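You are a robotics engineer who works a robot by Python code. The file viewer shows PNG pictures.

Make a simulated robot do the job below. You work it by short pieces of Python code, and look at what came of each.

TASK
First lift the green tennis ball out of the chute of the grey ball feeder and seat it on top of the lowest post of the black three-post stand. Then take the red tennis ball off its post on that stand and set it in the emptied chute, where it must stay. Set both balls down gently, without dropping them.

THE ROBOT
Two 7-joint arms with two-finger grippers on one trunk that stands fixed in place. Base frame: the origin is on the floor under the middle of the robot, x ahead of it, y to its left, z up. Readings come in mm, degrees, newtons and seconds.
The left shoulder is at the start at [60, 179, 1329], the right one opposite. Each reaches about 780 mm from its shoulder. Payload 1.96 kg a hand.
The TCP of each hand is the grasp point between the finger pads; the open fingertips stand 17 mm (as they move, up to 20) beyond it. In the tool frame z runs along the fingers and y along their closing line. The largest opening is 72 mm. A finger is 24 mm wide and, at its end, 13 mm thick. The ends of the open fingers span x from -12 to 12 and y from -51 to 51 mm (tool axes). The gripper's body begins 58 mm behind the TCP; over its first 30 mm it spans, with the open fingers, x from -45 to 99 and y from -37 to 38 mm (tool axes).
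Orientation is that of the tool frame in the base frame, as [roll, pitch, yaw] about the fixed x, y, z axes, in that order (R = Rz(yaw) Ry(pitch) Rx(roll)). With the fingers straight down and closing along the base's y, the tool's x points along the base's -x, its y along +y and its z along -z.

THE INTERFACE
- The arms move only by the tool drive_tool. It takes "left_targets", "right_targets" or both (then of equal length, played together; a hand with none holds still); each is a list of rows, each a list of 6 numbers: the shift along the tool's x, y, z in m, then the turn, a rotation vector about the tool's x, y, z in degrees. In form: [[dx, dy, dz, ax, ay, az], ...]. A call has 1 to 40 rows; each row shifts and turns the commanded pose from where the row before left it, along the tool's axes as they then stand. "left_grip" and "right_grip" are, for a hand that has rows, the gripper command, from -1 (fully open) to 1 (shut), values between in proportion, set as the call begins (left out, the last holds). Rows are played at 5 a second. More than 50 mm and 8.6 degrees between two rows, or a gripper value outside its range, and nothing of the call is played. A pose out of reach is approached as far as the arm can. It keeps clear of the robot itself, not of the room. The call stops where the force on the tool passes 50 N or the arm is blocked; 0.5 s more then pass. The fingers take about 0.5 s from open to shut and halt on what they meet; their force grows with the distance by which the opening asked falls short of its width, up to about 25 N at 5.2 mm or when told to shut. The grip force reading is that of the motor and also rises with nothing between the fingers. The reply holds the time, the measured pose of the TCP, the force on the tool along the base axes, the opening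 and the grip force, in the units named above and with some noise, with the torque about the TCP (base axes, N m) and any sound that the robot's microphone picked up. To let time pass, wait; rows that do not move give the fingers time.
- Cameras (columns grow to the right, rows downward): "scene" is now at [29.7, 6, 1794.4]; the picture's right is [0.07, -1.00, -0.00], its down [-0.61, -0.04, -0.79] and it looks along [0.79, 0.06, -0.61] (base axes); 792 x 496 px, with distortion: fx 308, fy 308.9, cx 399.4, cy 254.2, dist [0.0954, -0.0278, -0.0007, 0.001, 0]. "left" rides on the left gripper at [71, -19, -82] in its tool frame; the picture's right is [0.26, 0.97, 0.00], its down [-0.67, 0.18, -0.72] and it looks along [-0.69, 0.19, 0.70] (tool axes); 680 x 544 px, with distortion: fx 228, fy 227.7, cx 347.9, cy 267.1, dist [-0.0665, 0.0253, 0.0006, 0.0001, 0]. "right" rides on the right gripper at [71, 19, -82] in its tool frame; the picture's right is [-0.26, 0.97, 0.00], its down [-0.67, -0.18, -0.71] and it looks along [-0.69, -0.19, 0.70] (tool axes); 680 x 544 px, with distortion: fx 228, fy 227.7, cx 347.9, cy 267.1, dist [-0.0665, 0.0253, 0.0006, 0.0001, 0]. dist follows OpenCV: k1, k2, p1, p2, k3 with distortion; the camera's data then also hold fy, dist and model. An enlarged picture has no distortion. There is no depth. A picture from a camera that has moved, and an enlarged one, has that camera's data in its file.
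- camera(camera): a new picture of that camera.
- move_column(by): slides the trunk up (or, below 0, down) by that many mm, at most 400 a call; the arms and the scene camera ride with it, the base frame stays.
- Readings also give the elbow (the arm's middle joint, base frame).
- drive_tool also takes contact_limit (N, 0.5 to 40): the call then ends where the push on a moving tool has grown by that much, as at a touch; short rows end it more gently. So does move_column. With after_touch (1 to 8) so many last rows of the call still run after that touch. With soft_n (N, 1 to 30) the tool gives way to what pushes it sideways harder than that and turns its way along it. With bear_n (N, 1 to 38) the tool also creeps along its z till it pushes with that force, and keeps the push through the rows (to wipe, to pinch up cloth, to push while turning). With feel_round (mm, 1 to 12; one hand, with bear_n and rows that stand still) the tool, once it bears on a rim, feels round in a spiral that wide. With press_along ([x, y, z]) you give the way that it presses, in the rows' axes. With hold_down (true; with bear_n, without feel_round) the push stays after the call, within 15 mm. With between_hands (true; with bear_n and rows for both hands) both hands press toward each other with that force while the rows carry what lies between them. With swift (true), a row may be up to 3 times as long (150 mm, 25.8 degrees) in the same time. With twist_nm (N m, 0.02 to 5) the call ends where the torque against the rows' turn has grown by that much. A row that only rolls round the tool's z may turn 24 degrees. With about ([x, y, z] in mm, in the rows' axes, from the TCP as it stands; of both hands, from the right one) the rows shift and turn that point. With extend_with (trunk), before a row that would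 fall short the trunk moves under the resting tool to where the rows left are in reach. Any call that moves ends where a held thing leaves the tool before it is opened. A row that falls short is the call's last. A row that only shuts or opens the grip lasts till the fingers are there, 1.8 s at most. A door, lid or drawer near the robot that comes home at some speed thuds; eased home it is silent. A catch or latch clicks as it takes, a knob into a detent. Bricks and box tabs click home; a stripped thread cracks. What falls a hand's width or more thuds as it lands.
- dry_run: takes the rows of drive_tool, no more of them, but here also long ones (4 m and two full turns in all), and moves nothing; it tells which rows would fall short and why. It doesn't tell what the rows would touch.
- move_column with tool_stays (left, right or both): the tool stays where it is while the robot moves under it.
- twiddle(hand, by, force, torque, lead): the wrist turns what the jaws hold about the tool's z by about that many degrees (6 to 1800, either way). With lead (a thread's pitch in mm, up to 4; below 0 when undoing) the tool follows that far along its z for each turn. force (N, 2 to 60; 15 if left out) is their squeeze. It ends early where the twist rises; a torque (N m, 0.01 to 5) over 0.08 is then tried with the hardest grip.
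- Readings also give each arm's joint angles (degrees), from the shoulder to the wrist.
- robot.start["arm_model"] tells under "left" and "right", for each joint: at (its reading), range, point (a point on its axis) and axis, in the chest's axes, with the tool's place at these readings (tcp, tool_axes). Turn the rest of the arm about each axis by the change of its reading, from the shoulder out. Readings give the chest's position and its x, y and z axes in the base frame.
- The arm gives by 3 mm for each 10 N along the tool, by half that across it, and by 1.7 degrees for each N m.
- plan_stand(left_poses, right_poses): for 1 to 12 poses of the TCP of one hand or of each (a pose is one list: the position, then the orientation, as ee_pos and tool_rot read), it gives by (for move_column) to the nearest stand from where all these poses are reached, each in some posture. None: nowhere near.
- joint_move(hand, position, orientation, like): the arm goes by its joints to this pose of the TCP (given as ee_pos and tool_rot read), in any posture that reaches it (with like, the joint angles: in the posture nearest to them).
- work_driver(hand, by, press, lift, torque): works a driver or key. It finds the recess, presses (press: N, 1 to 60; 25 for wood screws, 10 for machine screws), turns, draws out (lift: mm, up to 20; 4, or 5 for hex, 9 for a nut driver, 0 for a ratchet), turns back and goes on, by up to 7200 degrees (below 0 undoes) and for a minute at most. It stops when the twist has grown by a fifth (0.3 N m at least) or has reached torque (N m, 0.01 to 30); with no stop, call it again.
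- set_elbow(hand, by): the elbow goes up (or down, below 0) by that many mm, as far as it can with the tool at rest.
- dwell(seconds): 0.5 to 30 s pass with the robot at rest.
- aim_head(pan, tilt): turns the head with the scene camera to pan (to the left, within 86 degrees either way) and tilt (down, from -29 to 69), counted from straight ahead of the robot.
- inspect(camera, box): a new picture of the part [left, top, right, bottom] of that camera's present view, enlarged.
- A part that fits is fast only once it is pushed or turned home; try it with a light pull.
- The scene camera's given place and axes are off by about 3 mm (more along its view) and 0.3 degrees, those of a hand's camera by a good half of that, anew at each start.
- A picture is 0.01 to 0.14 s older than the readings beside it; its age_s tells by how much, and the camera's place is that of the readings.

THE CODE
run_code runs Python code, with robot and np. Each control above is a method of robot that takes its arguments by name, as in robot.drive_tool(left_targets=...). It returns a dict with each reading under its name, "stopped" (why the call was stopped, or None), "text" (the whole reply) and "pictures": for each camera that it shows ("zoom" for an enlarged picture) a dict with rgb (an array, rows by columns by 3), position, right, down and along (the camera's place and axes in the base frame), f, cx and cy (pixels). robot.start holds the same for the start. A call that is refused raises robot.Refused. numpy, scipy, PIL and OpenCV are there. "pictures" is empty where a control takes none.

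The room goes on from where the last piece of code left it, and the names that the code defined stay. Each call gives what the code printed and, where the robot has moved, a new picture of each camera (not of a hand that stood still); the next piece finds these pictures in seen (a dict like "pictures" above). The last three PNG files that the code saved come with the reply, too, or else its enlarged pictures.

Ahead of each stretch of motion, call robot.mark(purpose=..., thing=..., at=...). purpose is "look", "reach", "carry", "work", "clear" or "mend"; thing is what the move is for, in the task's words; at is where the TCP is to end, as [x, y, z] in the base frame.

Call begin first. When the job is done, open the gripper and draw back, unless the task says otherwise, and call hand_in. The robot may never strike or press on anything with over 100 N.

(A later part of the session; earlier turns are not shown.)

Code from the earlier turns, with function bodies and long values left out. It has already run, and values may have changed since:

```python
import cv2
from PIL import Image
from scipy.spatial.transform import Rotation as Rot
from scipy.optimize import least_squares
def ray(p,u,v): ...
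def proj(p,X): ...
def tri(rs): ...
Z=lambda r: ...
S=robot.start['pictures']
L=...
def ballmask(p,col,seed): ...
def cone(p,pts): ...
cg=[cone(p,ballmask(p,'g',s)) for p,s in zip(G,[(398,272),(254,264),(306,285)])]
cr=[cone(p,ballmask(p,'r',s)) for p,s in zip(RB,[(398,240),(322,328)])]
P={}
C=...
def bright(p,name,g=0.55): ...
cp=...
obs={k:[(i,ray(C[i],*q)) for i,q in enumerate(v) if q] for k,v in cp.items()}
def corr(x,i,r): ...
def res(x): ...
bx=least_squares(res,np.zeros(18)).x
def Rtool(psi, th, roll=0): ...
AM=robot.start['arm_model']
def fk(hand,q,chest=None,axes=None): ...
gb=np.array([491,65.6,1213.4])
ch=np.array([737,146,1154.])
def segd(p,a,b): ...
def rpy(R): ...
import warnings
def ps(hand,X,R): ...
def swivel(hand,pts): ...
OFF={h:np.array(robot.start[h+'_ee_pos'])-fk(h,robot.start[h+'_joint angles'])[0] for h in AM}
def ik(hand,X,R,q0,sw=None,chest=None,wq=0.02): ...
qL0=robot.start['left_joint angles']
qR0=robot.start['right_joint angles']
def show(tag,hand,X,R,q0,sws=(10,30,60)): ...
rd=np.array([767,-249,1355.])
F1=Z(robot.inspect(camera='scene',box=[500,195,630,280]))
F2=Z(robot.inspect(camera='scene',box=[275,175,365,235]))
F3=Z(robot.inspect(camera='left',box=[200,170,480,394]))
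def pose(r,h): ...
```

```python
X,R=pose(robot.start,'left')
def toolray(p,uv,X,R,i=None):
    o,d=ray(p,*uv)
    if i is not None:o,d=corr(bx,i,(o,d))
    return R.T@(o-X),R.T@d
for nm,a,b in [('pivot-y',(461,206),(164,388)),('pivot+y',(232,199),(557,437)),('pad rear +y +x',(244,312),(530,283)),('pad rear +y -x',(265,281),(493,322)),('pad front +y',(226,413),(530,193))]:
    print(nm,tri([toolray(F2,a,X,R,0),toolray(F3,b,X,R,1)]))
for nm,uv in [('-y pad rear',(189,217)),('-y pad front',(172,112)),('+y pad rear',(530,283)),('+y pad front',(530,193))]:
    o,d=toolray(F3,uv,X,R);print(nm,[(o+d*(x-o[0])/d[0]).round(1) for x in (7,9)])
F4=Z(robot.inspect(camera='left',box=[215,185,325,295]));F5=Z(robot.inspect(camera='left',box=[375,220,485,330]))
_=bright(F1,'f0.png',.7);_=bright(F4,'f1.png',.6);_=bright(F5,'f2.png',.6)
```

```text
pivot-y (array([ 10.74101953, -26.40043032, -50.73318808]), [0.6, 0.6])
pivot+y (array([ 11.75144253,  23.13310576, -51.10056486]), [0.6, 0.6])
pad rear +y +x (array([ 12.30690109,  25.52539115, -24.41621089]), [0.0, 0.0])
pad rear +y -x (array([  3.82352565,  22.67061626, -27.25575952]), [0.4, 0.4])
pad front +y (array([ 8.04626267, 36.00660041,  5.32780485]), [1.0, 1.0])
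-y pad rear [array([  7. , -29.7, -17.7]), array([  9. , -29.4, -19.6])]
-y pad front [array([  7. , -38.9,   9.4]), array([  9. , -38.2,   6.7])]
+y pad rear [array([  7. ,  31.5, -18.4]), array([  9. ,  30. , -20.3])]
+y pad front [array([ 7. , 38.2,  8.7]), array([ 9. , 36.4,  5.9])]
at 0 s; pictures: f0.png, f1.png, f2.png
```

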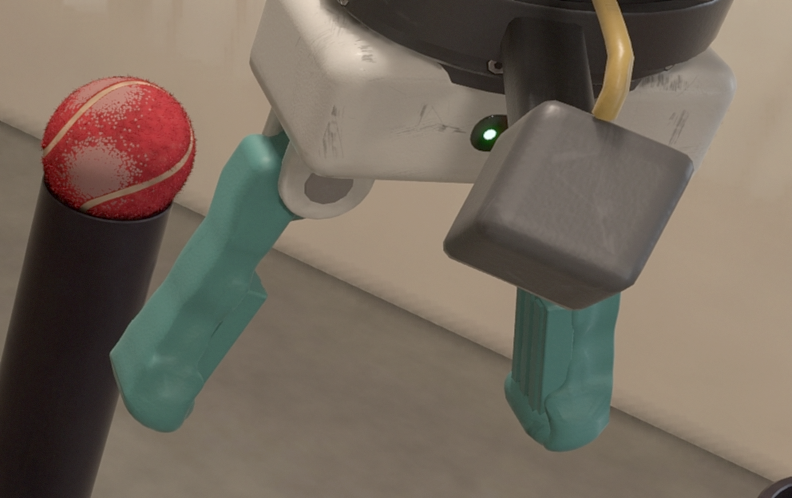

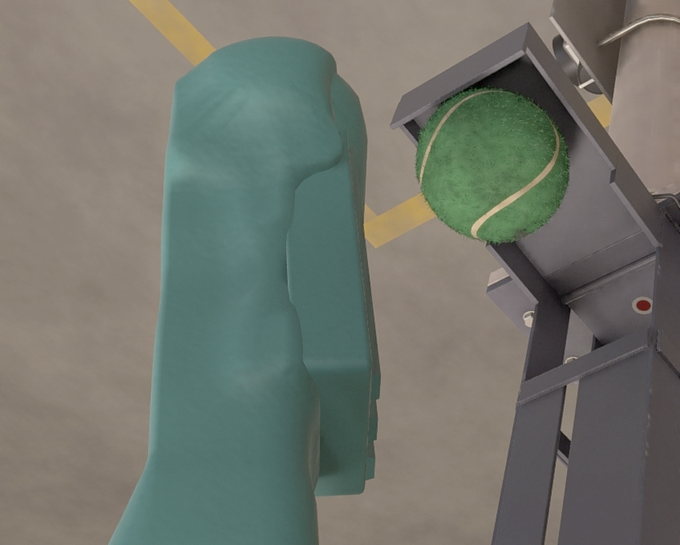

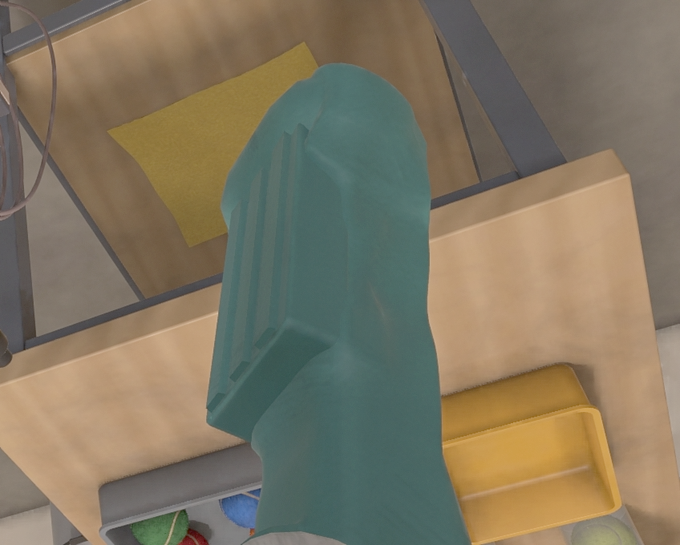

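```python
from scipy.spatial.transform import Slerp
from math import comb
def bez(Ps,s):
    n=len(Ps)-1;return sum(comb(n,i)*(1-s)**(n-i)*s**i*np.array(p,float) for i,p in enumerate(Ps))
def curve(Ps,R0,R1,n=None,r0=0.,r1=1.,step=36,astep=7):
    ss=np.linspace(0,1,200);pp=np.array([bez(Ps,s) for s in ss]);al=np.r_[0,np.cumsum(np.linalg.norm(np.diff(pp,axis=0),axis=1))]
    sl=Slerp([0,1],Rot.from_matrix([R0,R1]))
    for m in ([n] if n else range(2,41)):
        t=np.linspace(0,1,m+1);e=0.35*t+0.65*(3*t**2-2*t**3)
        out=[(bez(Ps,np.interp(a*al[-1],al,ss)),sl(np.clip((a-r0)/(r1-r0),0,1)).as_matrix()) for a in e]
        rw=np.array(torows(out[0],out[1:]))
        if np.linalg.norm(rw[:,:3],axis=1).max()*1000<=step and np.linalg.norm(rw[:,3:],axis=1).max()<=astep:break
    return out[1:]
def torows(p0,poses):
    rows=[];X,R=p0
    for X1,R1 in poses:
        rows.append([float(a) for a in np.r_[R.T@(X1-X)/1000,np.degrees(Rot.from_matrix(R.T@R1).as_rotvec())]]);X,R=X1,R1
    return rows
def brief(r,hs=('left','right')):
    print('t',r['t'],'stopped:',r['stopped'],'chest',r.get('chest position'),{k:v for k,v in r.items() if 'sound' in k or 'heard' in k})
    for h in hs: print(' ',h,*[f"{k}={r.get(h+'_'+k)}" for k in ['ee_pos','tool_rot','wrist_force','opening','finger_force','joint angles','elbow']])
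Rg=Rtool(20,47);ch=np.array([737.,146,1154])
p0=pose(robot.start,'left');pre=ch-Rg[:,2]*75
path=curve([p0[0],pre-Rg[:,2]*90,pre],p0[1],Rg,r1=0.85)
rows=torows(p0,path);print(len(rows))
d=robot.dry_run(left_targets=rows+[[0,0,.068,0,0,0]]);print(d['text'])
if d['text'].startswith('every'):
    robot.mark(purpose='reach',thing='green tennis ball',at=[float(a) for a in ch-Rg[:,2]*7])
    last=robot.drive_tool(left_targets=rows,left_grip=-1);print(last['text'])
```

```text
13
every row is in reach
t: 3.9
left_ee_pos: [687.5, 127.7, 1209.8]
left_tool_rot: [-179.9, 43.1, -159.9]
left_wrist_force: [-0.1, 0.5, 0.4]
left_torque: [0.02, -0.02, -0.01]
left_opening: 71.8
left_finger_force: 0.1
left_joint angles: [15.1, 57.3, 43.2, 71.9, 93.2, -45.7, -100.9]
left_elbow: [298.9, 216.0, 1455.0]
right_ee_pos: [363.5, -176.3, 1542.9]
right_tool_rot: [180.0, 0.0, 179.8]
right_wrist_force: [-0.4, -0.2, 0.1]
right_torque: [0.01, 0.0, 0.03]
right_opening: 71.9
right_finger_force: 0.0
right_joint angles: [78.4, 29.4, 116.7, 75.9, 151.0, -115.2, -151.6]
right_elbow: [114.9, -286.9, 1570.9]
left joints allow a turn about the tool's z of: [70.0, -300.0]
trunk travel left (down, up): [-874.0, 116.0]
chest position: [2.1, 0.0, 1327.0]
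chest axes: [[1.0, 0.0, -0.0021], [0.0, 1.0, 0.0003], [0.0021, -0.0003, 1.0]]
head pan, tilt: [4.1, 37.5]
at 4 s; pictures: scene, left
```

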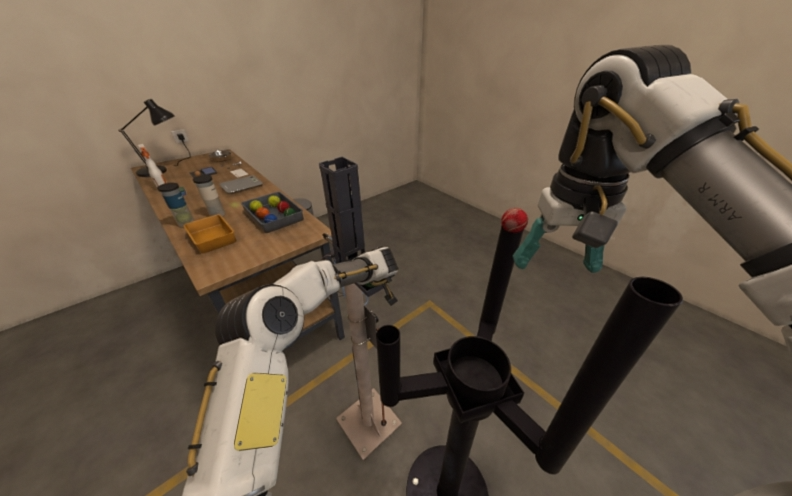

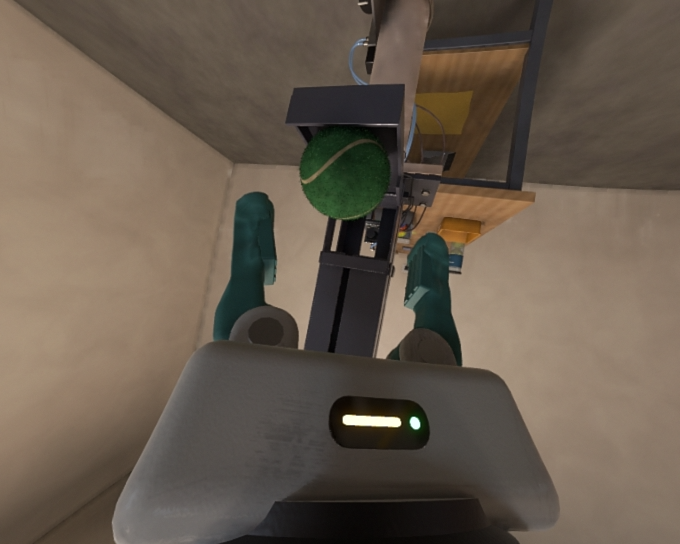

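```python
print(pre)
G2=Z(robot.inspect(camera='left',box=[245,70,445,230]))
c2=cone(G2,ballmask(G2,'g',(340,350)));print(c2)
X,R=pose(last,'left')
for D in (65,66,67):
    B=c2[0]+c2[1]*D/2/np.sin(c2[2]);print(D,B.round(1),(R.T@(B-X)).round(1))
B,e=tri([c2[:2],cg[1][:2]]);print('two left views',B,e,(R.T@(B-X)).round(1),2*np.sin(c2[2])*np.linalg.norm(B-c2[0]),2*np.sin(cg[1][2])*np.linalg.norm(B-cg[1][0]))
print('cam in tool',R.T@(G2['position']-X))
X0,R0=pose(robot.start,'left');print(R0.T@(S['left']['position']-X0))
im=bright(G2,'t.png',.7).copy()
for k in cp:
    u,v=proj(G2,P[k])[0];cv2.circle(im,(int(round(u)),int(round(v))),2,(255,0,0),-1)
for u,v in ballmask(G2,'g',(340,350))[::6]: im[int(v),int(u)]=(255,255,0)
Image.fromarray(im).save('t.png')
```

```text
[ 688.93483802  128.50571174 1208.85152762]
(array([ 592.9,   74.1, 1219. ]), array([ 0.82152555,  0.39868066, -0.40761441]), np.float64(0.1844723351351335), np.float64(1.1243799386943647))
65 [ 738.5  144.7 1146.8] [ 3.8 -1.4 82.7]
66 [ 740.7  145.8 1145.7] [ 2.8 -1.1 85.2]
67 [ 742.9  146.9 1144.6] [ 1.7 -0.9 87.7]
two left views [ 741.46907066  146.63437736 1144.96875629] [0.4, 0.4] [ 2.5 -0.6 86.4] 66.45520746132536 67.05817070952486
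cam in tool [ 72.02997422 -17.9648516  -79.97316376]
[ 72.3410871  -18.6        -80.77386407]
at 4 s; pictures: t.png
```

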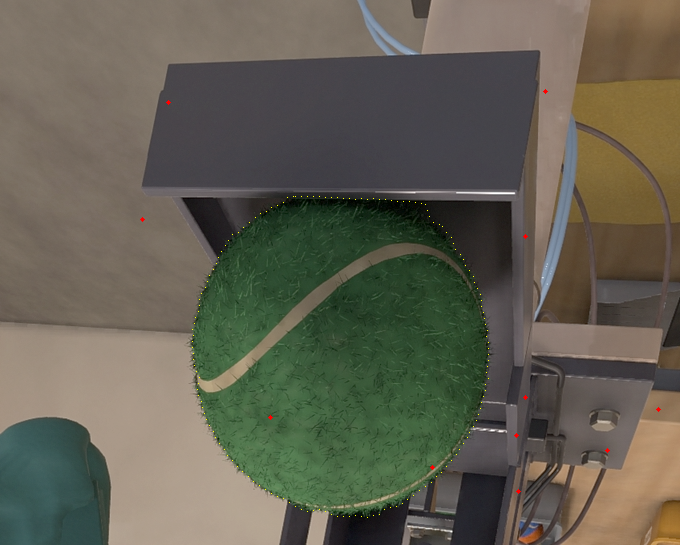

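```python
def Rc(p): return np.stack([p['right'],p['down'],p['along']],1)
views={'s0':(0,C[0]),'l0':(1,C[1]),'r0':(2,C[2]),'l1':(1,G2)}
nm=['s0','l0','r0']
OB={k:[(nm[i],r) for i,r in v] for k,v in obs.items()}
for k,uv in {'endtop_near':(520,191),'endtop_far':(143,188),'endbot_near':(539,50),'endbot_far':(168,64),'bolt1':(603,424),'platecorner':(657,361),'step_top':(519,400),'step_bot':(524,366)}.items():
    OB[k].append(('l1',ray(G2,*uv)))
OB['green'].append(('l1',c2[:2]))
OB['bolt2']=[('s0',ray(C[0],16,141)),('l0',ray(C[1],676,431)),('r0',ray(C[2],648,252)),('l1',ray(G2,594,463))]
def corr2(x,vn,r):
    i,p=views[vn];M=Rc(p);j=list(views).index(vn);e=x[18+6*j:24+6*j]
    return r[0]+M@x[6*i:6*i+3]+e[:3],Rot.from_rotvec(np.radians(M@x[6*i+3:6*i+6]+e[3:])).apply(r[1])
def bundle():
    sg=np.r_[[2,2,4],[.25]*3,[1.2,1.2,2],[.15]*3,[1.2,1.2,2],[.15]*3,([.4]*3+[.06]*3)*len(views)]
    def res(x):
        out=list(x/sg)
        for k,v in OB.items():
            rs=[corr2(x,vn,r) for vn,r in v];X,_=tri(rs)
            for o,d in rs: out+=list(np.cross(X-o,d)/0.6)
        return np.array(out)
    x=least_squares(res,np.zeros(len(sg))).x;print(x.reshape(-1,6).round(2))
    for k,v in OB.items():
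        P[k],e=tri([corr2(x,vn,r) for vn,r in v]);print(k,P[k].round(1),e)
    return x
bx2=bundle()
print((R.T@(P['green']-X)).round(1),[round(2*np.sin(c[2])*np.linalg.norm(P['green']-corr2(bx2,v,c[:2])[0]),1) for v,c in zip(nm+['l1'],cg+[c2])],[2*np.sin(c[2])*np.linalg.norm(P['red']-c[0]) for c in cr])
for k,v in OB.items():
    l=[r for vn,r in v if vn[0]=='l']
    if len(l)>1: print('left only',k,tri(l))
```

```text
[[ 0.35  0.47 -2.89 -0.2  -0.05 -0.15]
 [-0.57  0.8   2.48 -0.07 -0.07  0.04]
 [ 0.12 -0.7  -0.56  0.01 -0.08 -0.09]
 [-0.03 -0.02  0.   -0.01  0.01  0.01]
 [ 0.07 -0.01 -0.05 -0.01  0.    0.02]
 [-0.06  0.03 -0.04 -0.02  0.01  0.  ]
 [ 0.03 -0.    0.09  0.03 -0.01 -0.02]]
endtop_near [ 694.6  151.  1128.7] [0.5, 0.7, 0.6, 0.3]
endtop_far [ 746.6   98.3 1128.3] [0.3, 0.3, 0.6, 0.7]
endbot_near [ 695.1  150.1 1102.8] [0.3, 0.1, 0.3, 0.5]
endbot_far [ 745.6   98.5 1103.9] [0.1, 0.1, 0.0, 0.0]
reddot [ 827.5  231.2 1118.9] [0.1, 0.5, 0.4]
bolt1 [ 772.4  263.5 1112.5] [0.1, 0.3, 0.5, 0.7]
bolt3 [ 860.9  176.4 1111.1] [0.2, 0.2]
step_top [ 746.   200.8 1135. ] [0.1, 0.7, 0.2, 1.0]
step_bot [ 744.8  200.5 1125.5] [0.8, 0.4, 0.4, 0.2]
wall_tower [ 772.9  228.1 1137.7] [0.5, 0.4, 0.3]
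platecorner [ 748.7  254.8 1103.8] [2.0, 0.2, 1.5, 2.4]
green [ 742.6  146.8 1146.7] [0.7, 0.3, 0.5, 0.5]
red [ 769.3 -251.1 1352.1] [0.1, 0.1]
low [ 493.1   65.4 1188.4] [0.1, 0.3, 0.3]
bolt2 [ 799.8  290.9 1112.6] [0.3, 0.4, 0.5, 0.5]
[ 0.5 -0.8 86. ] [np.float64(67.1), np.float64(66.6), np.float64(67.1), np.float64(65.9)] [np.float64(65.79167003143147), np.float64(66.1231238957103)]
left only endtop_near (array([ 693.41551838,  151.34274309, 1126.00732044]), [0.4, 0.4])
left only endtop_far (array([ 744.96211052,   98.1894255 , 1127.1529076 ]), [0.4, 0.4])
left only endbot_near (array([ 693.89603913,  150.04355362, 1100.4666779 ]), [0.2, 0.2])
left only endbot_far (array([ 745.2736274 ,   98.0345847 , 1101.07281342]), [0.1, 0.1])
left only bolt1 (array([ 771.77493691,  264.59892937, 1110.29806371]), [0.4, 0.4])
left only step_top (array([ 745.00298273,  201.48002934, 1132.70437999]), [0.9, 0.9])
left only step_bot (array([ 744.05207182,  201.07274711, 1123.33263343]), [0.3, 0.3])
left only platecorner (array([ 748.01939816,  256.29839659, 1098.97657735]), [1.0, 1.0])
left only green (array([ 741.46907066,  146.63437736, 1144.96875629]), [0.4, 0.4])
left only bolt2 (array([ 798.89147767,  292.03575457, 1110.42922411]), [0.3, 0.3])
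at 4 s; pictures: none, as the robot has not moved
```

```python
ch=np.array([742.3,146.8,1146.4])
p0=pose(last,'left');tg=ch-Rg[:,2]*7
rows=torows(p0,curve([p0[0],tg-Rg[:,2]*40,tg],p0[1],Rg,n=7))
d=robot.dry_run(left_targets=rows);print(d['text'])
if d['text'].startswith('every'):
    robot.mark(purpose='reach',thing='green tennis ball',at=[float(a) for a in tg])
    last=robot.drive_tool(left_targets=rows);brief(last,['left']);print(tg)
    def inhand(h,col,r,D=66.2,box=None,save='t.png'):
        p=Z(robot.inspect(camera=h,box=box or [225,140,465,332]))
        X,R=pose(r,h);seed=proj(p,X+R[:,2]*7)[0]
        m=ballmask(p,col,seed);c=cone(p,m);B=c[0]+c[1]*D/2/np.sin(c[2])
        im=bright(p,save,.7).copy()
        a=np.cross(c[1],[0,0,1.]);a/=np.linalg.norm(a);b=np.cross(c[1],a)
        for t in np.linspace(0,6.28,90):
            u,v=proj(p,c[0]+100*(c[1]*np.cos(c[2])+np.sin(c[2])*(a*np.cos(t)+b*np.sin(t))))[0];cv2.circle(im,(int(round(u)),int(round(v))),1,(255,255,0),-1)
        Image.fromarray(im).save(save)
        print('ball',B.round(1),'in tool',(R.T@(B-X)).round(1),'fit',round(c[3],2));return B,p
    _=inhand('left','g',last)
```

```text
every row is in reach
t 5.8 stopped: None chest [4.2, 0.4, 1329.0] {}
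  left ee_pos=[738.9, 147.0, 1154.7] tool_rot=[-179.9, 43.0, -159.9] wrist_force=[0.2, -0.4, -0.7] opening=71.8 finger_force=0.0 joint angles=[9.2, 74.4, 42.3, 47.6, 94.2, -43.7, -112.7] elbow=[329.3, 198.9, 1378.8]
[ 737.81391822  145.16719976 1151.51947591]
ball [ 740.9  147.6 1146.1] in tool [ 4.4 -0.1  7.7] fit 5.73
at 6 s; pictures: scene, left, t.png
```

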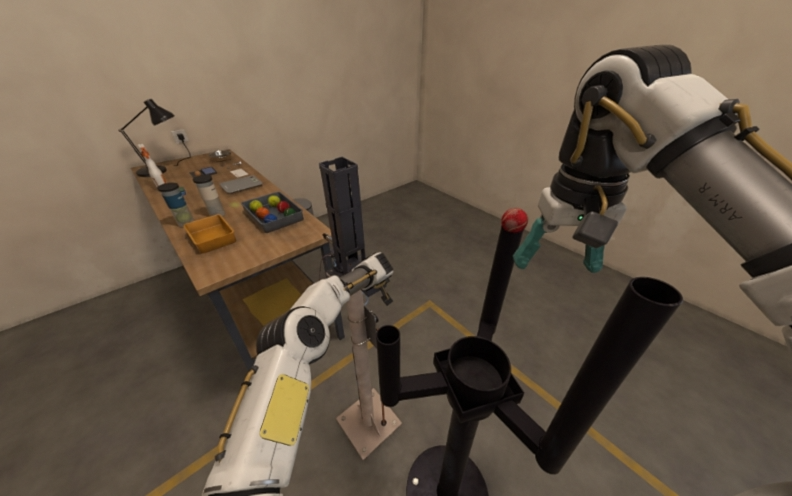

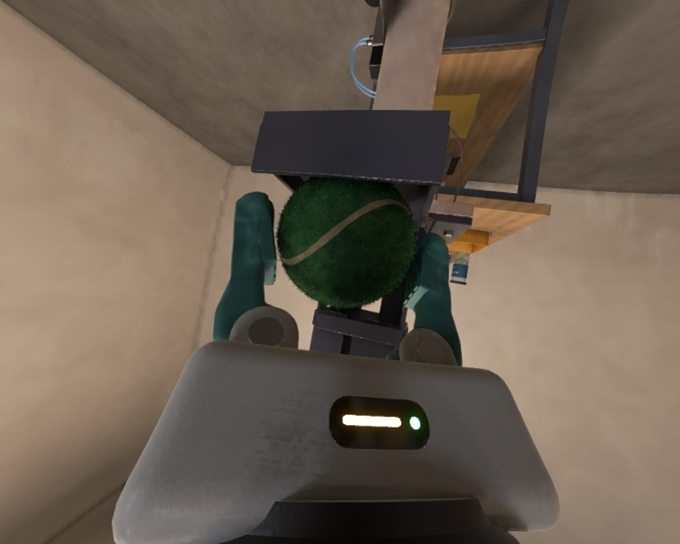

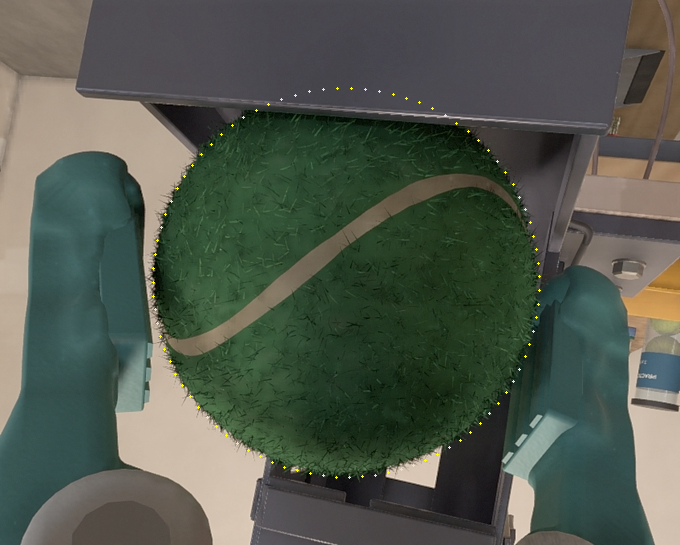

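```python
Z6=[0.]*6
last=robot.drive_tool(left_targets=[[0.003,-0.0004,0.001,0,0,0]]+[Z6]*4,left_grip=1);brief(last,['left'])
Bg,_=inhand('left','g',last)
graspL=pose(last,'left')
```

```text
t 8.3 stopped: None chest [4.4, 0.4, 1329.0] {}
  left ee_pos=[737.3, 146.4, 1150.3] tool_rot=[179.8, 42.9, -160.1] wrist_force=[-0.2, -0.1, 0.2] opening=46.1 finger_force=20.4 joint angles=[9.2, 74.3, 42.1, 48.2, 93.9, -43.7, -112.2] elbow=[327.6, 201.2, 1379.5]
ball [ 757.3  156.6 1143.1] in tool [-11.4   2.7  20.5] fit 9.65
at 8 s; pictures: scene, left, t.png
```

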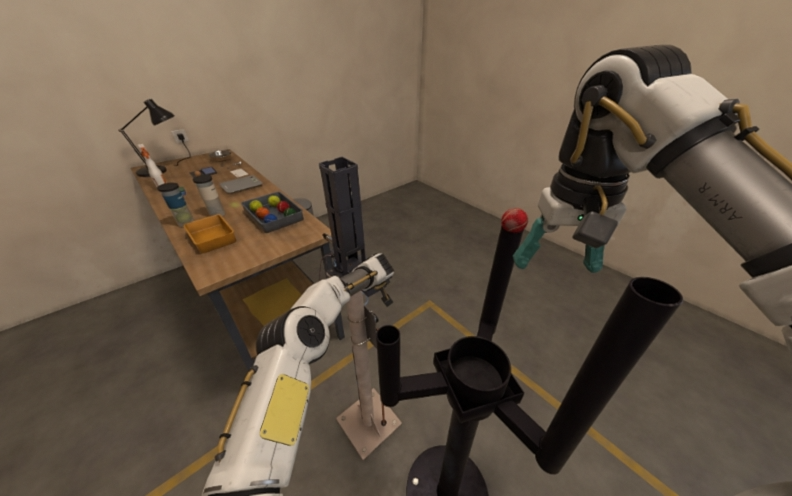

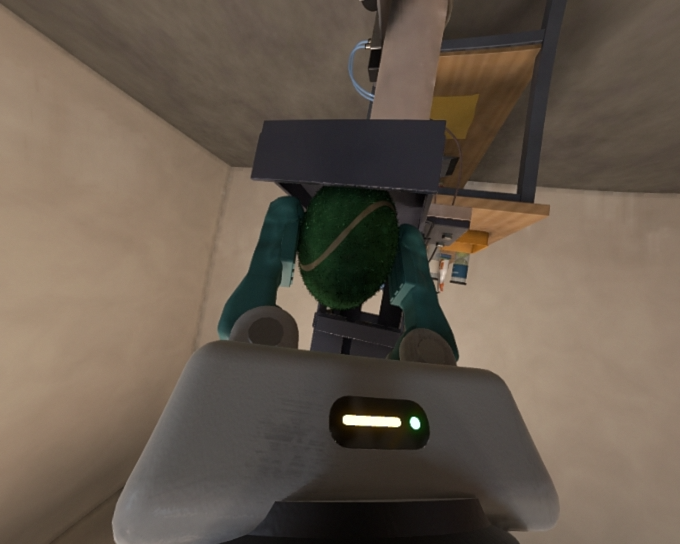

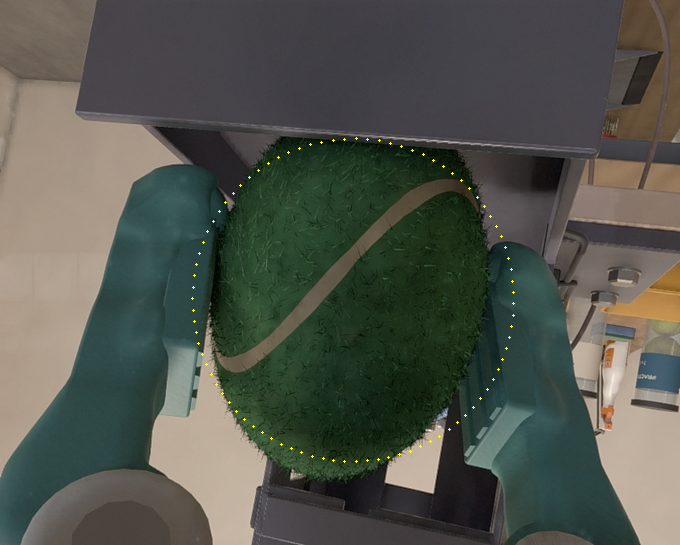

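```python
def gv(w): return float(1-2*w/72)
low=np.array([493.,65.4,1188.2]);Rp=Rtool(15,62)
p0=pose(last,'left');pre=low+[0,0,19+28]-Rp[:,2]*7
path=curve([p0[0],p0[0]+[0,0,120],p0[0]+[-40,-15,190],pre+[0,0,110],pre],p0[1],Rp,r0=0.1,r1=0.85)
for X_,R_ in path: print(X_.round(0),(X_+R_@[99,-19,-58]).round(0))
rows=torows(p0,path)
d=robot.dry_run(left_targets=rows);print(d['text'])
if d['text'].startswith('every'):
    robot.mark(purpose='carry',thing='green tennis ball',at=[float(a) for a in low+[0,0,19]-Rp[:,2]*7])
    last=robot.drive_tool(left_targets=rows,left_grip=gv(52));brief(last,['left']);print(pre)
    L2=Z(robot.inspect(camera='left',box=[215,110,475,318]));_=bright(L2,'t.png',.55)
```

```text
[ 737.  146. 1163.] [ 638.   90. 1138.]
[ 736.  146. 1182.] [ 637.   90. 1157.]
[ 733.  145. 1206.] [ 633.   89. 1182.]
[ 725.  142. 1232.] [ 625.   87. 1212.]
[ 711.  137. 1260.] [ 609.   83. 1242.]
[ 688.  130. 1284.] [ 586.   76. 1269.]
[ 660.  120. 1302.] [ 557.   67. 1291.]
[ 628.  109. 1312.] [ 524.   58. 1305.]
[ 594.   99. 1316.] [ 490.   48. 1312.]
[ 562.   88. 1314.] [ 457.   38. 1313.]
[ 534.   79. 1305.] [ 428.   30. 1307.]
[ 511.   71. 1290.] [ 405.   23. 1295.]
[ 497.   67. 1272.] [ 391.   19. 1276.]
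[ 491.   65. 1254.] [ 385.   17. 1259.]
[ 490.   65. 1241.] [ 384.   17. 1246.]
every row is in reach
t 11.7 stopped: None chest [1.8, -1.0, 1328.2] {}
  left ee_pos=[489.9, 62.7, 1238.2] tool_rot=[180.0, 28.4, -164.8] wrist_force=[-0.2, 0.5, -0.2] opening=51.6 finger_force=0.1 joint angles=[31.6, 29.0, 62.7, 114.0, 113.8, -47.2, -96.2] elbow=[197.7, 227.7, 1555.1]
[ 489.82567705   64.54944273 1241.38063315]
at 12 s; pictures: scene, left, t.png
```

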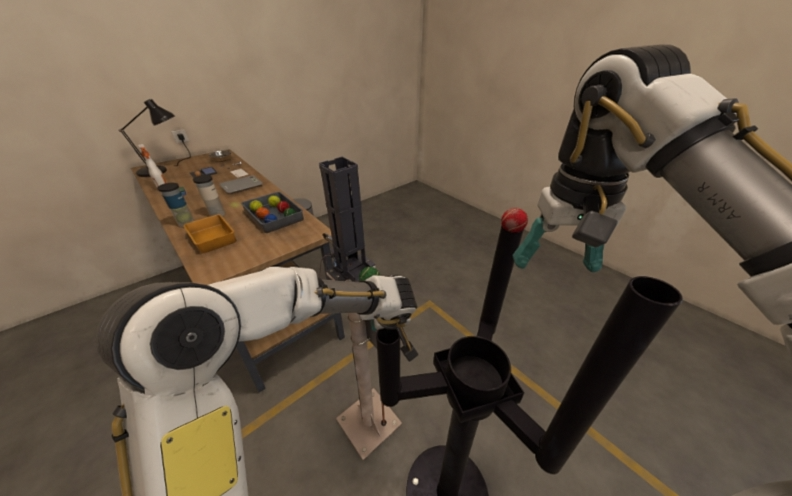

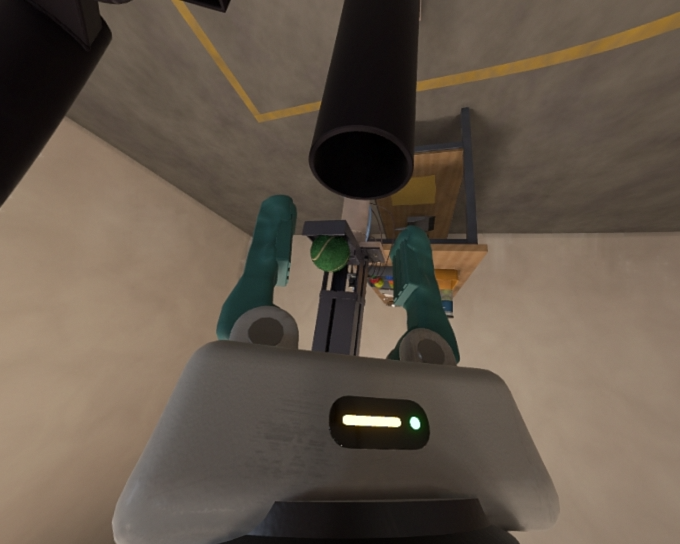

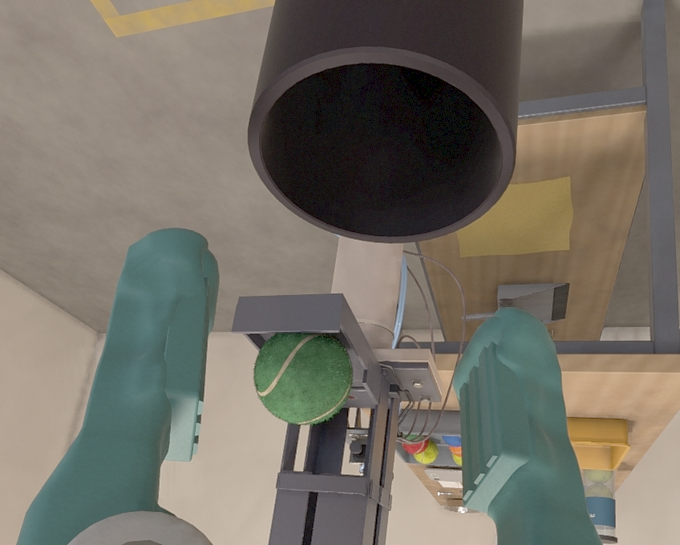

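```python
print(last['text'])
G3=Z(robot.inspect(camera='left',box=[285,205,385,285]))
c3=cone(G3,ballmask(G3,'g',proj(G3,ch)[0]));B=c3[0]+c3[1]*33.2/np.sin(c3[2]);print(B,c3[3],'off old',np.cross(ch-c3[0],c3[1]))
im=bright(G3,'t.png',.6).copy()
for k in list(cp)+['green']:
    u,v=proj(G3,P[k])[0];cv2.circle(im,(int(round(u)),int(round(v))),2,(255,0,0),-1)
Image.fromarray(im).save('t.png')
_=bright(Z(robot.inspect(camera='right',box=[470,200,550,266])),'t2.png',.55)
```

```text
t: 11.7
left_ee_pos: [489.9, 62.7, 1238.2]
left_tool_rot: [180.0, 28.4, -164.8]
left_wrist_force: [-0.2, 0.5, -0.2]
left_torque: [0.0, -0.02, -0.01]
left_opening: 51.6
left_finger_force: 0.1
left_joint angles: [31.6, 29.0, 62.7, 114.0, 113.8, -47.2, -96.2]
left_elbow: [197.7, 227.7, 1555.1]
right_ee_pos: [363.6, -176.4, 1542.8]
right_tool_rot: [180.0, 0.0, 179.8]
right_wrist_force: [-0.2, -0.1, 0.2]
right_torque: [0.01, -0.05, 0.01]
right_opening: 71.9
right_finger_force: 0.1
right_joint angles: [78.1, 29.3, 116.4, 75.6, 151.0, -115.3, -151.7]
right_elbow: [113.2, -286.2, 1573.6]
left joints allow a turn about the tool's z of: [80.0, -290.0]
trunk travel left (down, up): [-874.0, 116.0]
chest position: [1.8, -1.0, 1328.2]
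chest axes: [[1.0, 0.0, -0.0017], [0.0, 1.0, 0.0004], [0.0017, -0.0004, 1.0]]
head pan, tilt: [4.1, 37.5]
[ 738.24417408  149.71365466 1145.36975283] 1.3634150873346553 off old [0.63421934 2.27484241 3.93674649]
at 12 s; pictures: t.png, t2.png
```

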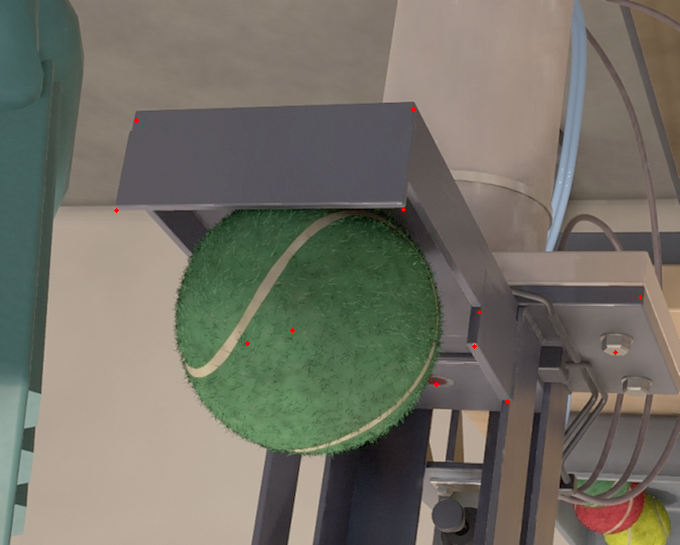

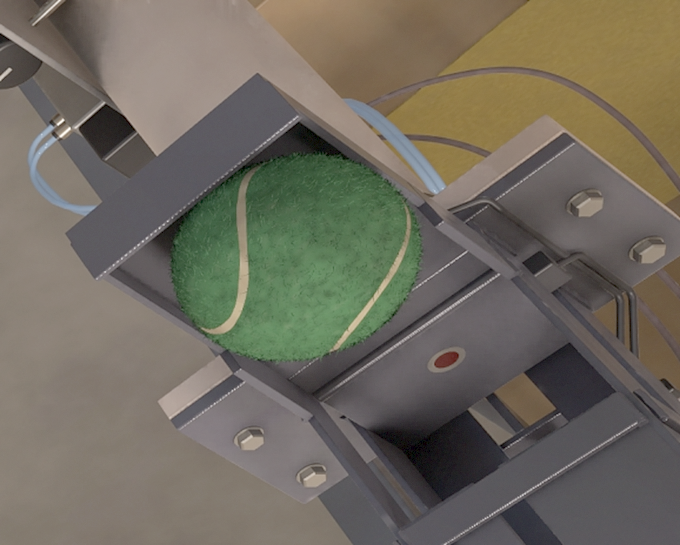

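```python
G4=Z(robot.inspect(camera='right',box=[470,200,550,266]));c4=cone(G4,ballmask(G4,'g',(300,260)))
views['l2']=(1,G3)
for k,uv in {'endtop_near':(404,206),'endtop_far':(117,207),'endbot_near':(413,103),'endbot_far':(136,112),'bolt1':(616,348),'bolt2':(637,388)}.items():
    OB[k].append(('l2',ray(G3,*uv)))
OB.pop('platecorner')
OB['green2']=[('l2',c3[:2]),('r0',c4[:2])]
bx2=bundle()
# rim circle from outer-edge points
rimpts={'l2':(L2,[(249,140),(516,165),(386,243),(300,217),(470,220),(262,176),(505,190)]),'l0':(L[1],[(146,207),(232,76),(325,437),(416,300),(180,340)]),'r0':(L[2],[(459,262),(325,399),(266,345),(400,211)]),'s0':(L[0],[(286,235),(479,235),(383,159),(382,317)])}
def rr(x):
    o_=[]
    for vn,(p,pts) in rimpts.items():
        for uv in pts:
            o,d=corr2(bx2,vn,ray(p,*uv));q=o+d*(x[2]-o[2])/d[2];o_.append(np.linalg.norm(q[:2]-x[:2])-x[3])
    return o_
s=least_squares(rr,[493,65,1188,30]);print(s.x,np.round(s.fun,1))
for uv in [(260,142),(503,165),(384,236),(375,63)]:
    o,d=corr2(bx2,'l2',ray(L2,*uv));q=o+d*(s.x[2]-o[2])/d[2];print(np.linalg.norm(q[:2]-s.x[:2]))
low=s.x[:3].copy()
```

```text
[[ 0.41  0.54 -1.97 -0.19 -0.06 -0.1 ]
 [-0.41  0.84  2.45 -0.06 -0.03 -0.02]
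 [ 0.04 -0.62 -0.42  0.04 -0.05 -0.05]
 [-0.03 -0.02 -0.01 -0.    0.01  0.01]
 [ 0.1  -0.1  -0.02 -0.02 -0.01 -0.  ]
 [-0.06  0.02 -0.04 -0.01  0.01 -0.  ]
 [ 0.1   0.    0.1   0.   -0.   -0.01]
 [-0.12  0.09 -0.03  0.01  0.01  0.02]]
endtop_near [ 694.4  151.1 1129.3] [0.4, 0.7, 0.6, 0.4, 0.3]
endtop_far [ 746.4   98.5 1128.8] [0.3, 0.3, 0.7, 0.3, 0.4]
endbot_near [ 695.   150.1 1103.2] [0.4, 0.1, 0.3, 0.3, 0.2]
endbot_far [ 746.    98.7 1103.7] [0.1, 0.3, 0.3, 0.1, 0.3]
reddot [ 827.2  231.3 1119.4] [0.0, 0.3, 0.4]
bolt1 [ 772.6  263.7 1112.6] [0.2, 0.4, 0.4, 0.4, 0.3]
bolt3 [ 860.4  176.3 1111.9] [0.3, 0.3]
step_top [ 746.1  201.  1135. ] [0.4, 0.7, 0.3, 1.3]
step_bot [ 744.9  200.7 1125.5] [0.6, 0.4, 0.5, 0.3]
wall_tower [ 772.6  228.  1138.3] [0.5, 0.4, 0.3]
green [ 742.8  147.  1146.7] [0.7, 0.4, 0.3, 0.4]
red [ 770.6 -251.3 1351. ] [0.0, 0.0]
low [ 493.1   65.5 1188.9] [0.2, 0.2, 0.2]
bolt2 [ 800.2  291.2 1112.3] [0.3, 0.4, 0.3, 0.3, 0.3]
green2 [ 737.5  149.6 1147.1] [0.0, 0.0]
[ 495.38476293   65.63053944 1187.02434839   29.20456494] [-0.2  0.2  0.3  0.2 -1.1 -0.7 -0.2 -0.   0.4 -0.  -0.1  0.9  0.3 -0.1
 -0.4 -0.2  0.4 -0.2  0.2  0.1]
26.615915042759788
26.69136083072831
26.37748461422772
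26.00636691885242
at 12 s; pictures: 070_zoom.png
```

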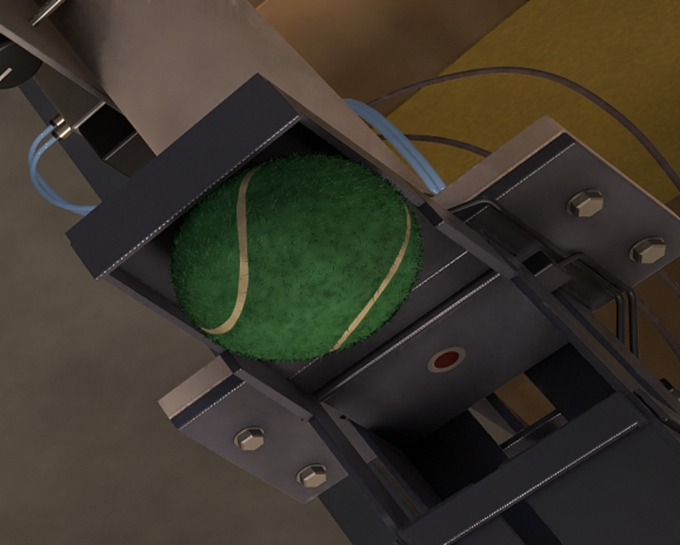

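```python
ch2=np.array([737.8,149.9,1146.6])
p0=pose(last,'left');tg=ch2-Rg[:,2]*5.5;tgc=tg-np.array([0,1.5,3.0])
path=curve([p0[0],p0[0]+[-10,0,110],tg-Rg[:,2]*200+[0,0,40],tg-Rg[:,2]*120,tg-Rg[:,2]*60,tgc-Rg[:,2]*22],p0[1],Rg,r0=0.05,r1=0.6)
path+=[(tgc-Rg[:,2]*k,Rg) for k in (12,5,0)]
camc=np.array([[x,y,z] for x in (55,99) for y in (-42,5) for z in (-58,-112)])
def postclear(pts,c,r): 
    dh=np.maximum(np.linalg.norm(pts[:,:2]-c[:2],axis=1)-r,0);dz=np.maximum(pts[:,2]-c[2],0);return np.hypot(dh,dz).min()
for X_,R_ in path: print(X_.round(0),(R_.T@(ch2-X_)).round(1),round(postclear(X_+camc@R_.T,low,30)))
rows=torows(p0,path)
d=robot.dry_run(left_targets=rows);print(d['text'])
if d['text'].startswith('every') and min(postclear(X_+camc@R_.T,low,30) for X_,R_ in path)>25:
    robot.mark(purpose='mend',thing='green tennis ball',at=[float(a) for a in tg])
    last=robot.drive_tool(left_targets=rows,left_grip=-1);brief(last,['left']);print(tg)
    _=inhand('left','g',last)
```

```text
[ 489.   63. 1251.] [-181.1   18.8  216.9] 103
[ 492.   64. 1271.] [-164.2   16.3  236.1] 118
[ 504.   69. 1292.] [-134.1   12.2  253.5] 128
[ 529.   77. 1306.] [-95.    8.  255.6] 123
[ 559.   88. 1305.] [-58.    4.3 239.8] 108
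[ 590.   98. 1294.] [-29.    1.6 212.8] 90
[ 619.  108. 1275.] [-8.700e+00 -1.000e-01  1.803e+02] 66
[ 644.  116. 1253.] [-1.000e-01 -4.000e-01  1.462e+02] 44
[ 666.  124. 1230.] [  1.2  -0.  113.5] 42
[ 685.  130. 1208.] [ 0.5  0.3 83.9] 41
[ 700.  135. 1189.] [-0.7  0.6 58.5] 41
[ 712.  139. 1174.] [-1.7  1.  38.7] 50
[ 720.  142. 1164.] [-2.4  1.4 25.7] 59
[ 727.  144. 1156.] [-2.4  1.4 15.7] 65
[ 731.  146. 1151.] [-2.4  1.4  8.7] 70
[ 734.  147. 1148.] [-2.4  1.4  3.7] 74
every row is in reach
t 15.3 stopped: None chest [3.1, 0.4, 1327.3] {}
  left ee_pos=[732.4, 148.9, 1148.9] tool_rot=[-179.9, 42.6, -160.3] wrist_force=[0.0, 0.0, -0.7] opening=71.5 finger_force=0.1 joint angles=[10.9, 73.5, 43.1, 51.1, 92.4, -43.4, -111.0] elbow=[326.0, 204.8, 1379.6]
[ 734.27522146  148.61708553 1150.62244536]
ball [ 736.4  150.1 1145.6] in tool [-0.8 -0.2  5.3] fit 5.4
at 15 s; pictures: scene, left, t.png
```

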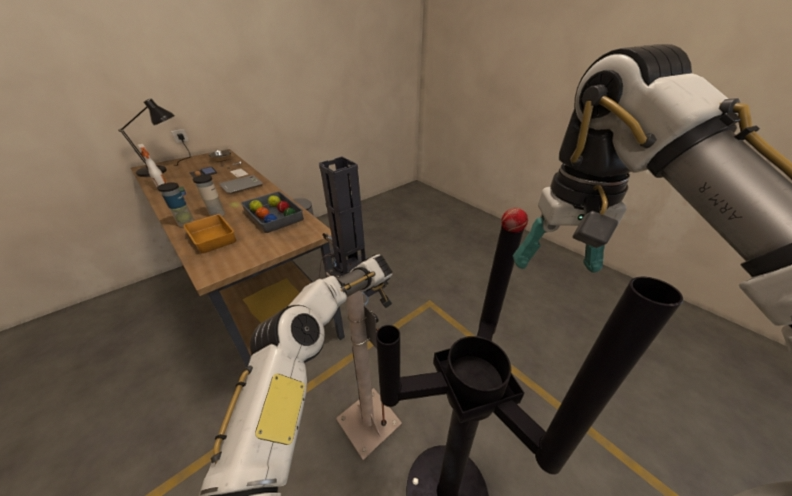

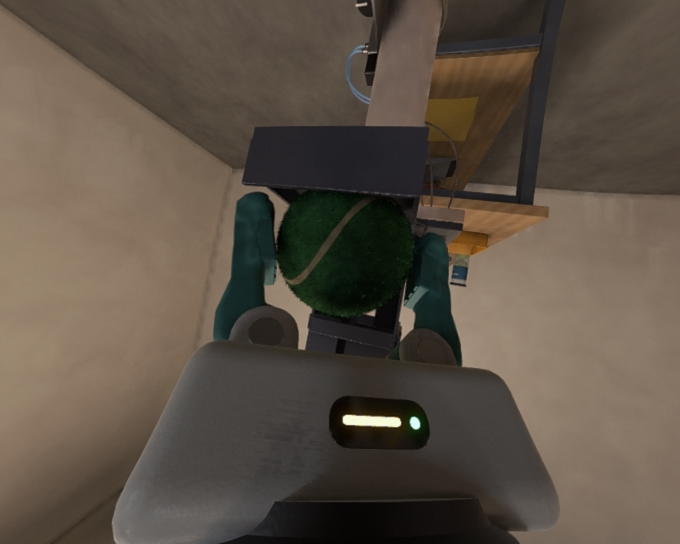

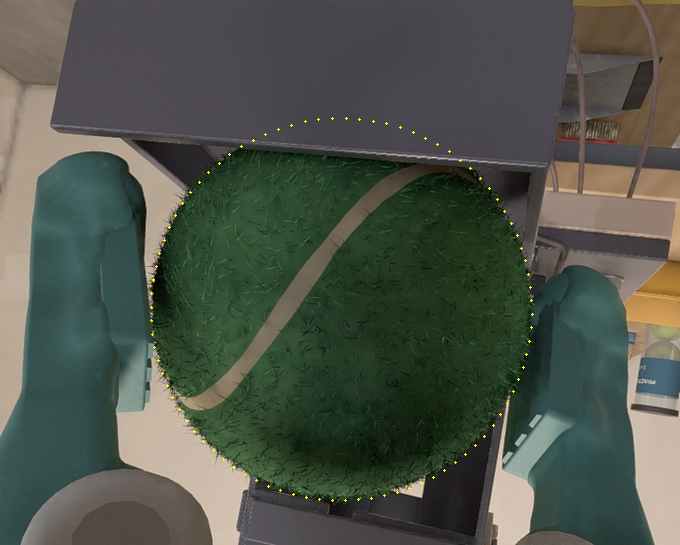

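```python
last=robot.drive_tool(left_targets=[Z6]*4,left_grip=1);brief(last,['left'])
graspL=pose(last,'left');p0=graspL
robot.mark(purpose='carry',thing='green tennis ball',at=[float(a) for a in low+[0,0,19]-Rp[:,2]*6])
last=robot.drive_tool(left_targets=torows(p0,[(p0[0]+[.5,.5,6],p0[1]),(p0[0]+[1,1,15],p0[1]),(p0[0]+[1,1,22],p0[1])]));brief(last,['left'])
_=inhand('left','g',last)
```

```text
t 17.0 stopped: None chest [3.1, 0.3, 1327.3] {}
  left ee_pos=[732.1, 149.2, 1147.7] tool_rot=[179.7, 42.7, -160.4] wrist_force=[0.4, 0.3, -0.6] opening=44.9 finger_force=22.2 joint angles=[10.9, 73.5, 43.0, 51.2, 92.3, -43.4, -110.8] elbow=[326.0, 204.8, 1379.6]
t 18.1 stopped: None chest [3.0, 0.4, 1327.3] {}
  left ee_pos=[734.7, 150.2, 1170.5] tool_rot=[179.7, 42.7, -160.4] wrist_force=[-0.1, 1.1, -0.2] opening=44.5 finger_force=22.0 joint angles=[11.5, 71.7, 44.5, 50.9, 94.0, -45.1, -113.5] elbow=[325.6, 207.1, 1391.2]
ball [ 752.1  160.  1166.7] in tool [-11.9   3.3  16.1] fit 12.29
at 18 s; pictures: scene, left, t.png
```

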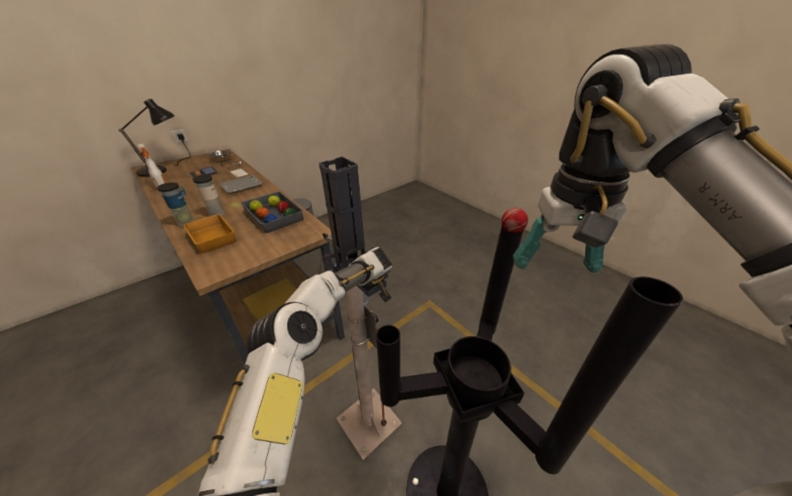

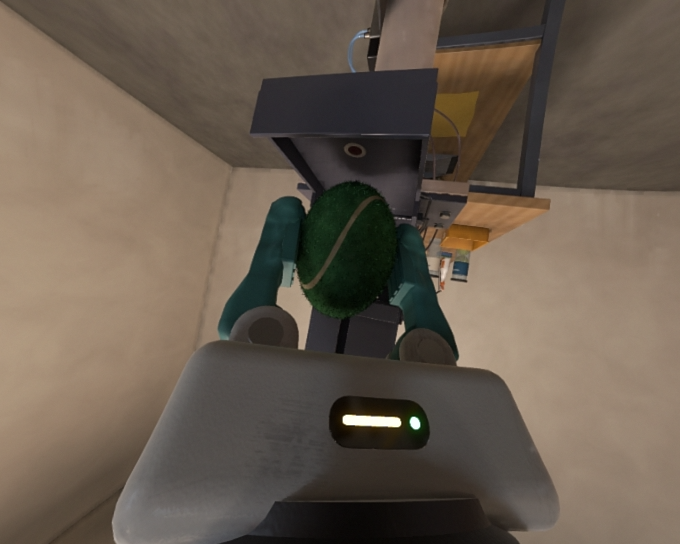

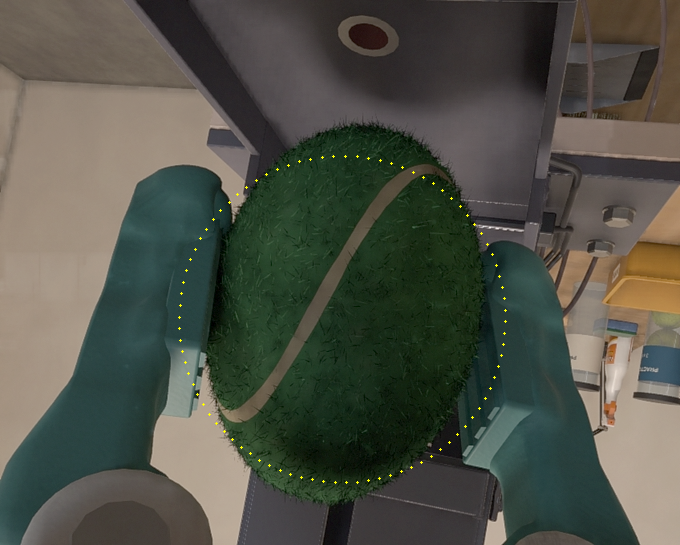

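```python
bt=np.array([-0.6,0,5.5]);seat=low+[0,0,19.5]
p0=pose(last,'left');pre=seat+[0,0,14]-Rp@bt
path=curve([p0[0],p0[0]+[0,0,90],p0[0]+[-40,-15,140],pre+[0,0,120],pre+[0,0,50],pre+[0.8,1.3,0]],p0[1],Rp,r0=0.05,r1=0.8,step=32)
print([round(postclear(X_+camc@R_.T,low,30)) for X_,R_ in path],[round(postclear((X_+R_@bt)[None],low,30)-33) for X_,R_ in path])
rows=torows(p0,path)
d=robot.dry_run(left_targets=rows);print(d['text'])
if d['text'].startswith('every') and min(postclear(X_+camc@R_.T,low,30) for X_,R_ in path)>25:
    robot.mark(purpose='carry',thing='green tennis ball',at=[float(a) for a in seat-Rp@bt])
    last=robot.drive_tool(left_targets=rows);brief(last,['left']);print(pre)
    X,R=pose(last,'left');print('ball',X+R@bt,'seat',seat)
    p=Z(robot.inspect(camera='left',box=[215,110,475,318]));im=bright(p,'t.png',.55).copy()
    p['position']=p['position']+Rc(p)@bx2[6:9]
    for t in np.linspace(0,6.28,60):
        u,v=proj(p,low+29.2*np.array([np.cos(t),np.sin(t),0]))[0];cv2.circle(im,(int(round(u)),int(round(v))),1,(255,255,0),-1)
    Image.fromarray(im).save('t.png')
```

```text
[75, 78, 84, 94, 93, 90, 93, 102, 111, 115, 119, 121, 116, 102, 89, 80] [195, 193, 189, 182, 170, 155, 138, 120, 103, 88, 75, 63, 46, 27, 11, 0]
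every row is in reach
t 22.3 stopped: None chest [1.4, -0.0, 1329.3] {}
  left ee_pos=[494.1, 67.6, 1224.7] tool_rot=[-179.7, 28.0, -164.8] wrist_force=[0.2, 0.3, -0.4] opening=44.5 finger_force=20.8 joint angles=[31.8, 32.0, 62.2, 114.7, 109.6, -46.8, -93.6] elbow=[210.2, 234.2, 1551.3]
[ 492.37893491   64.82513025 1225.09887721]
ball [ 497.11051462   68.38809695 1220.12553774] seat [ 495.38476293   65.63053944 1206.52434839]
at 22 s; pictures: scene, left, t.png
```

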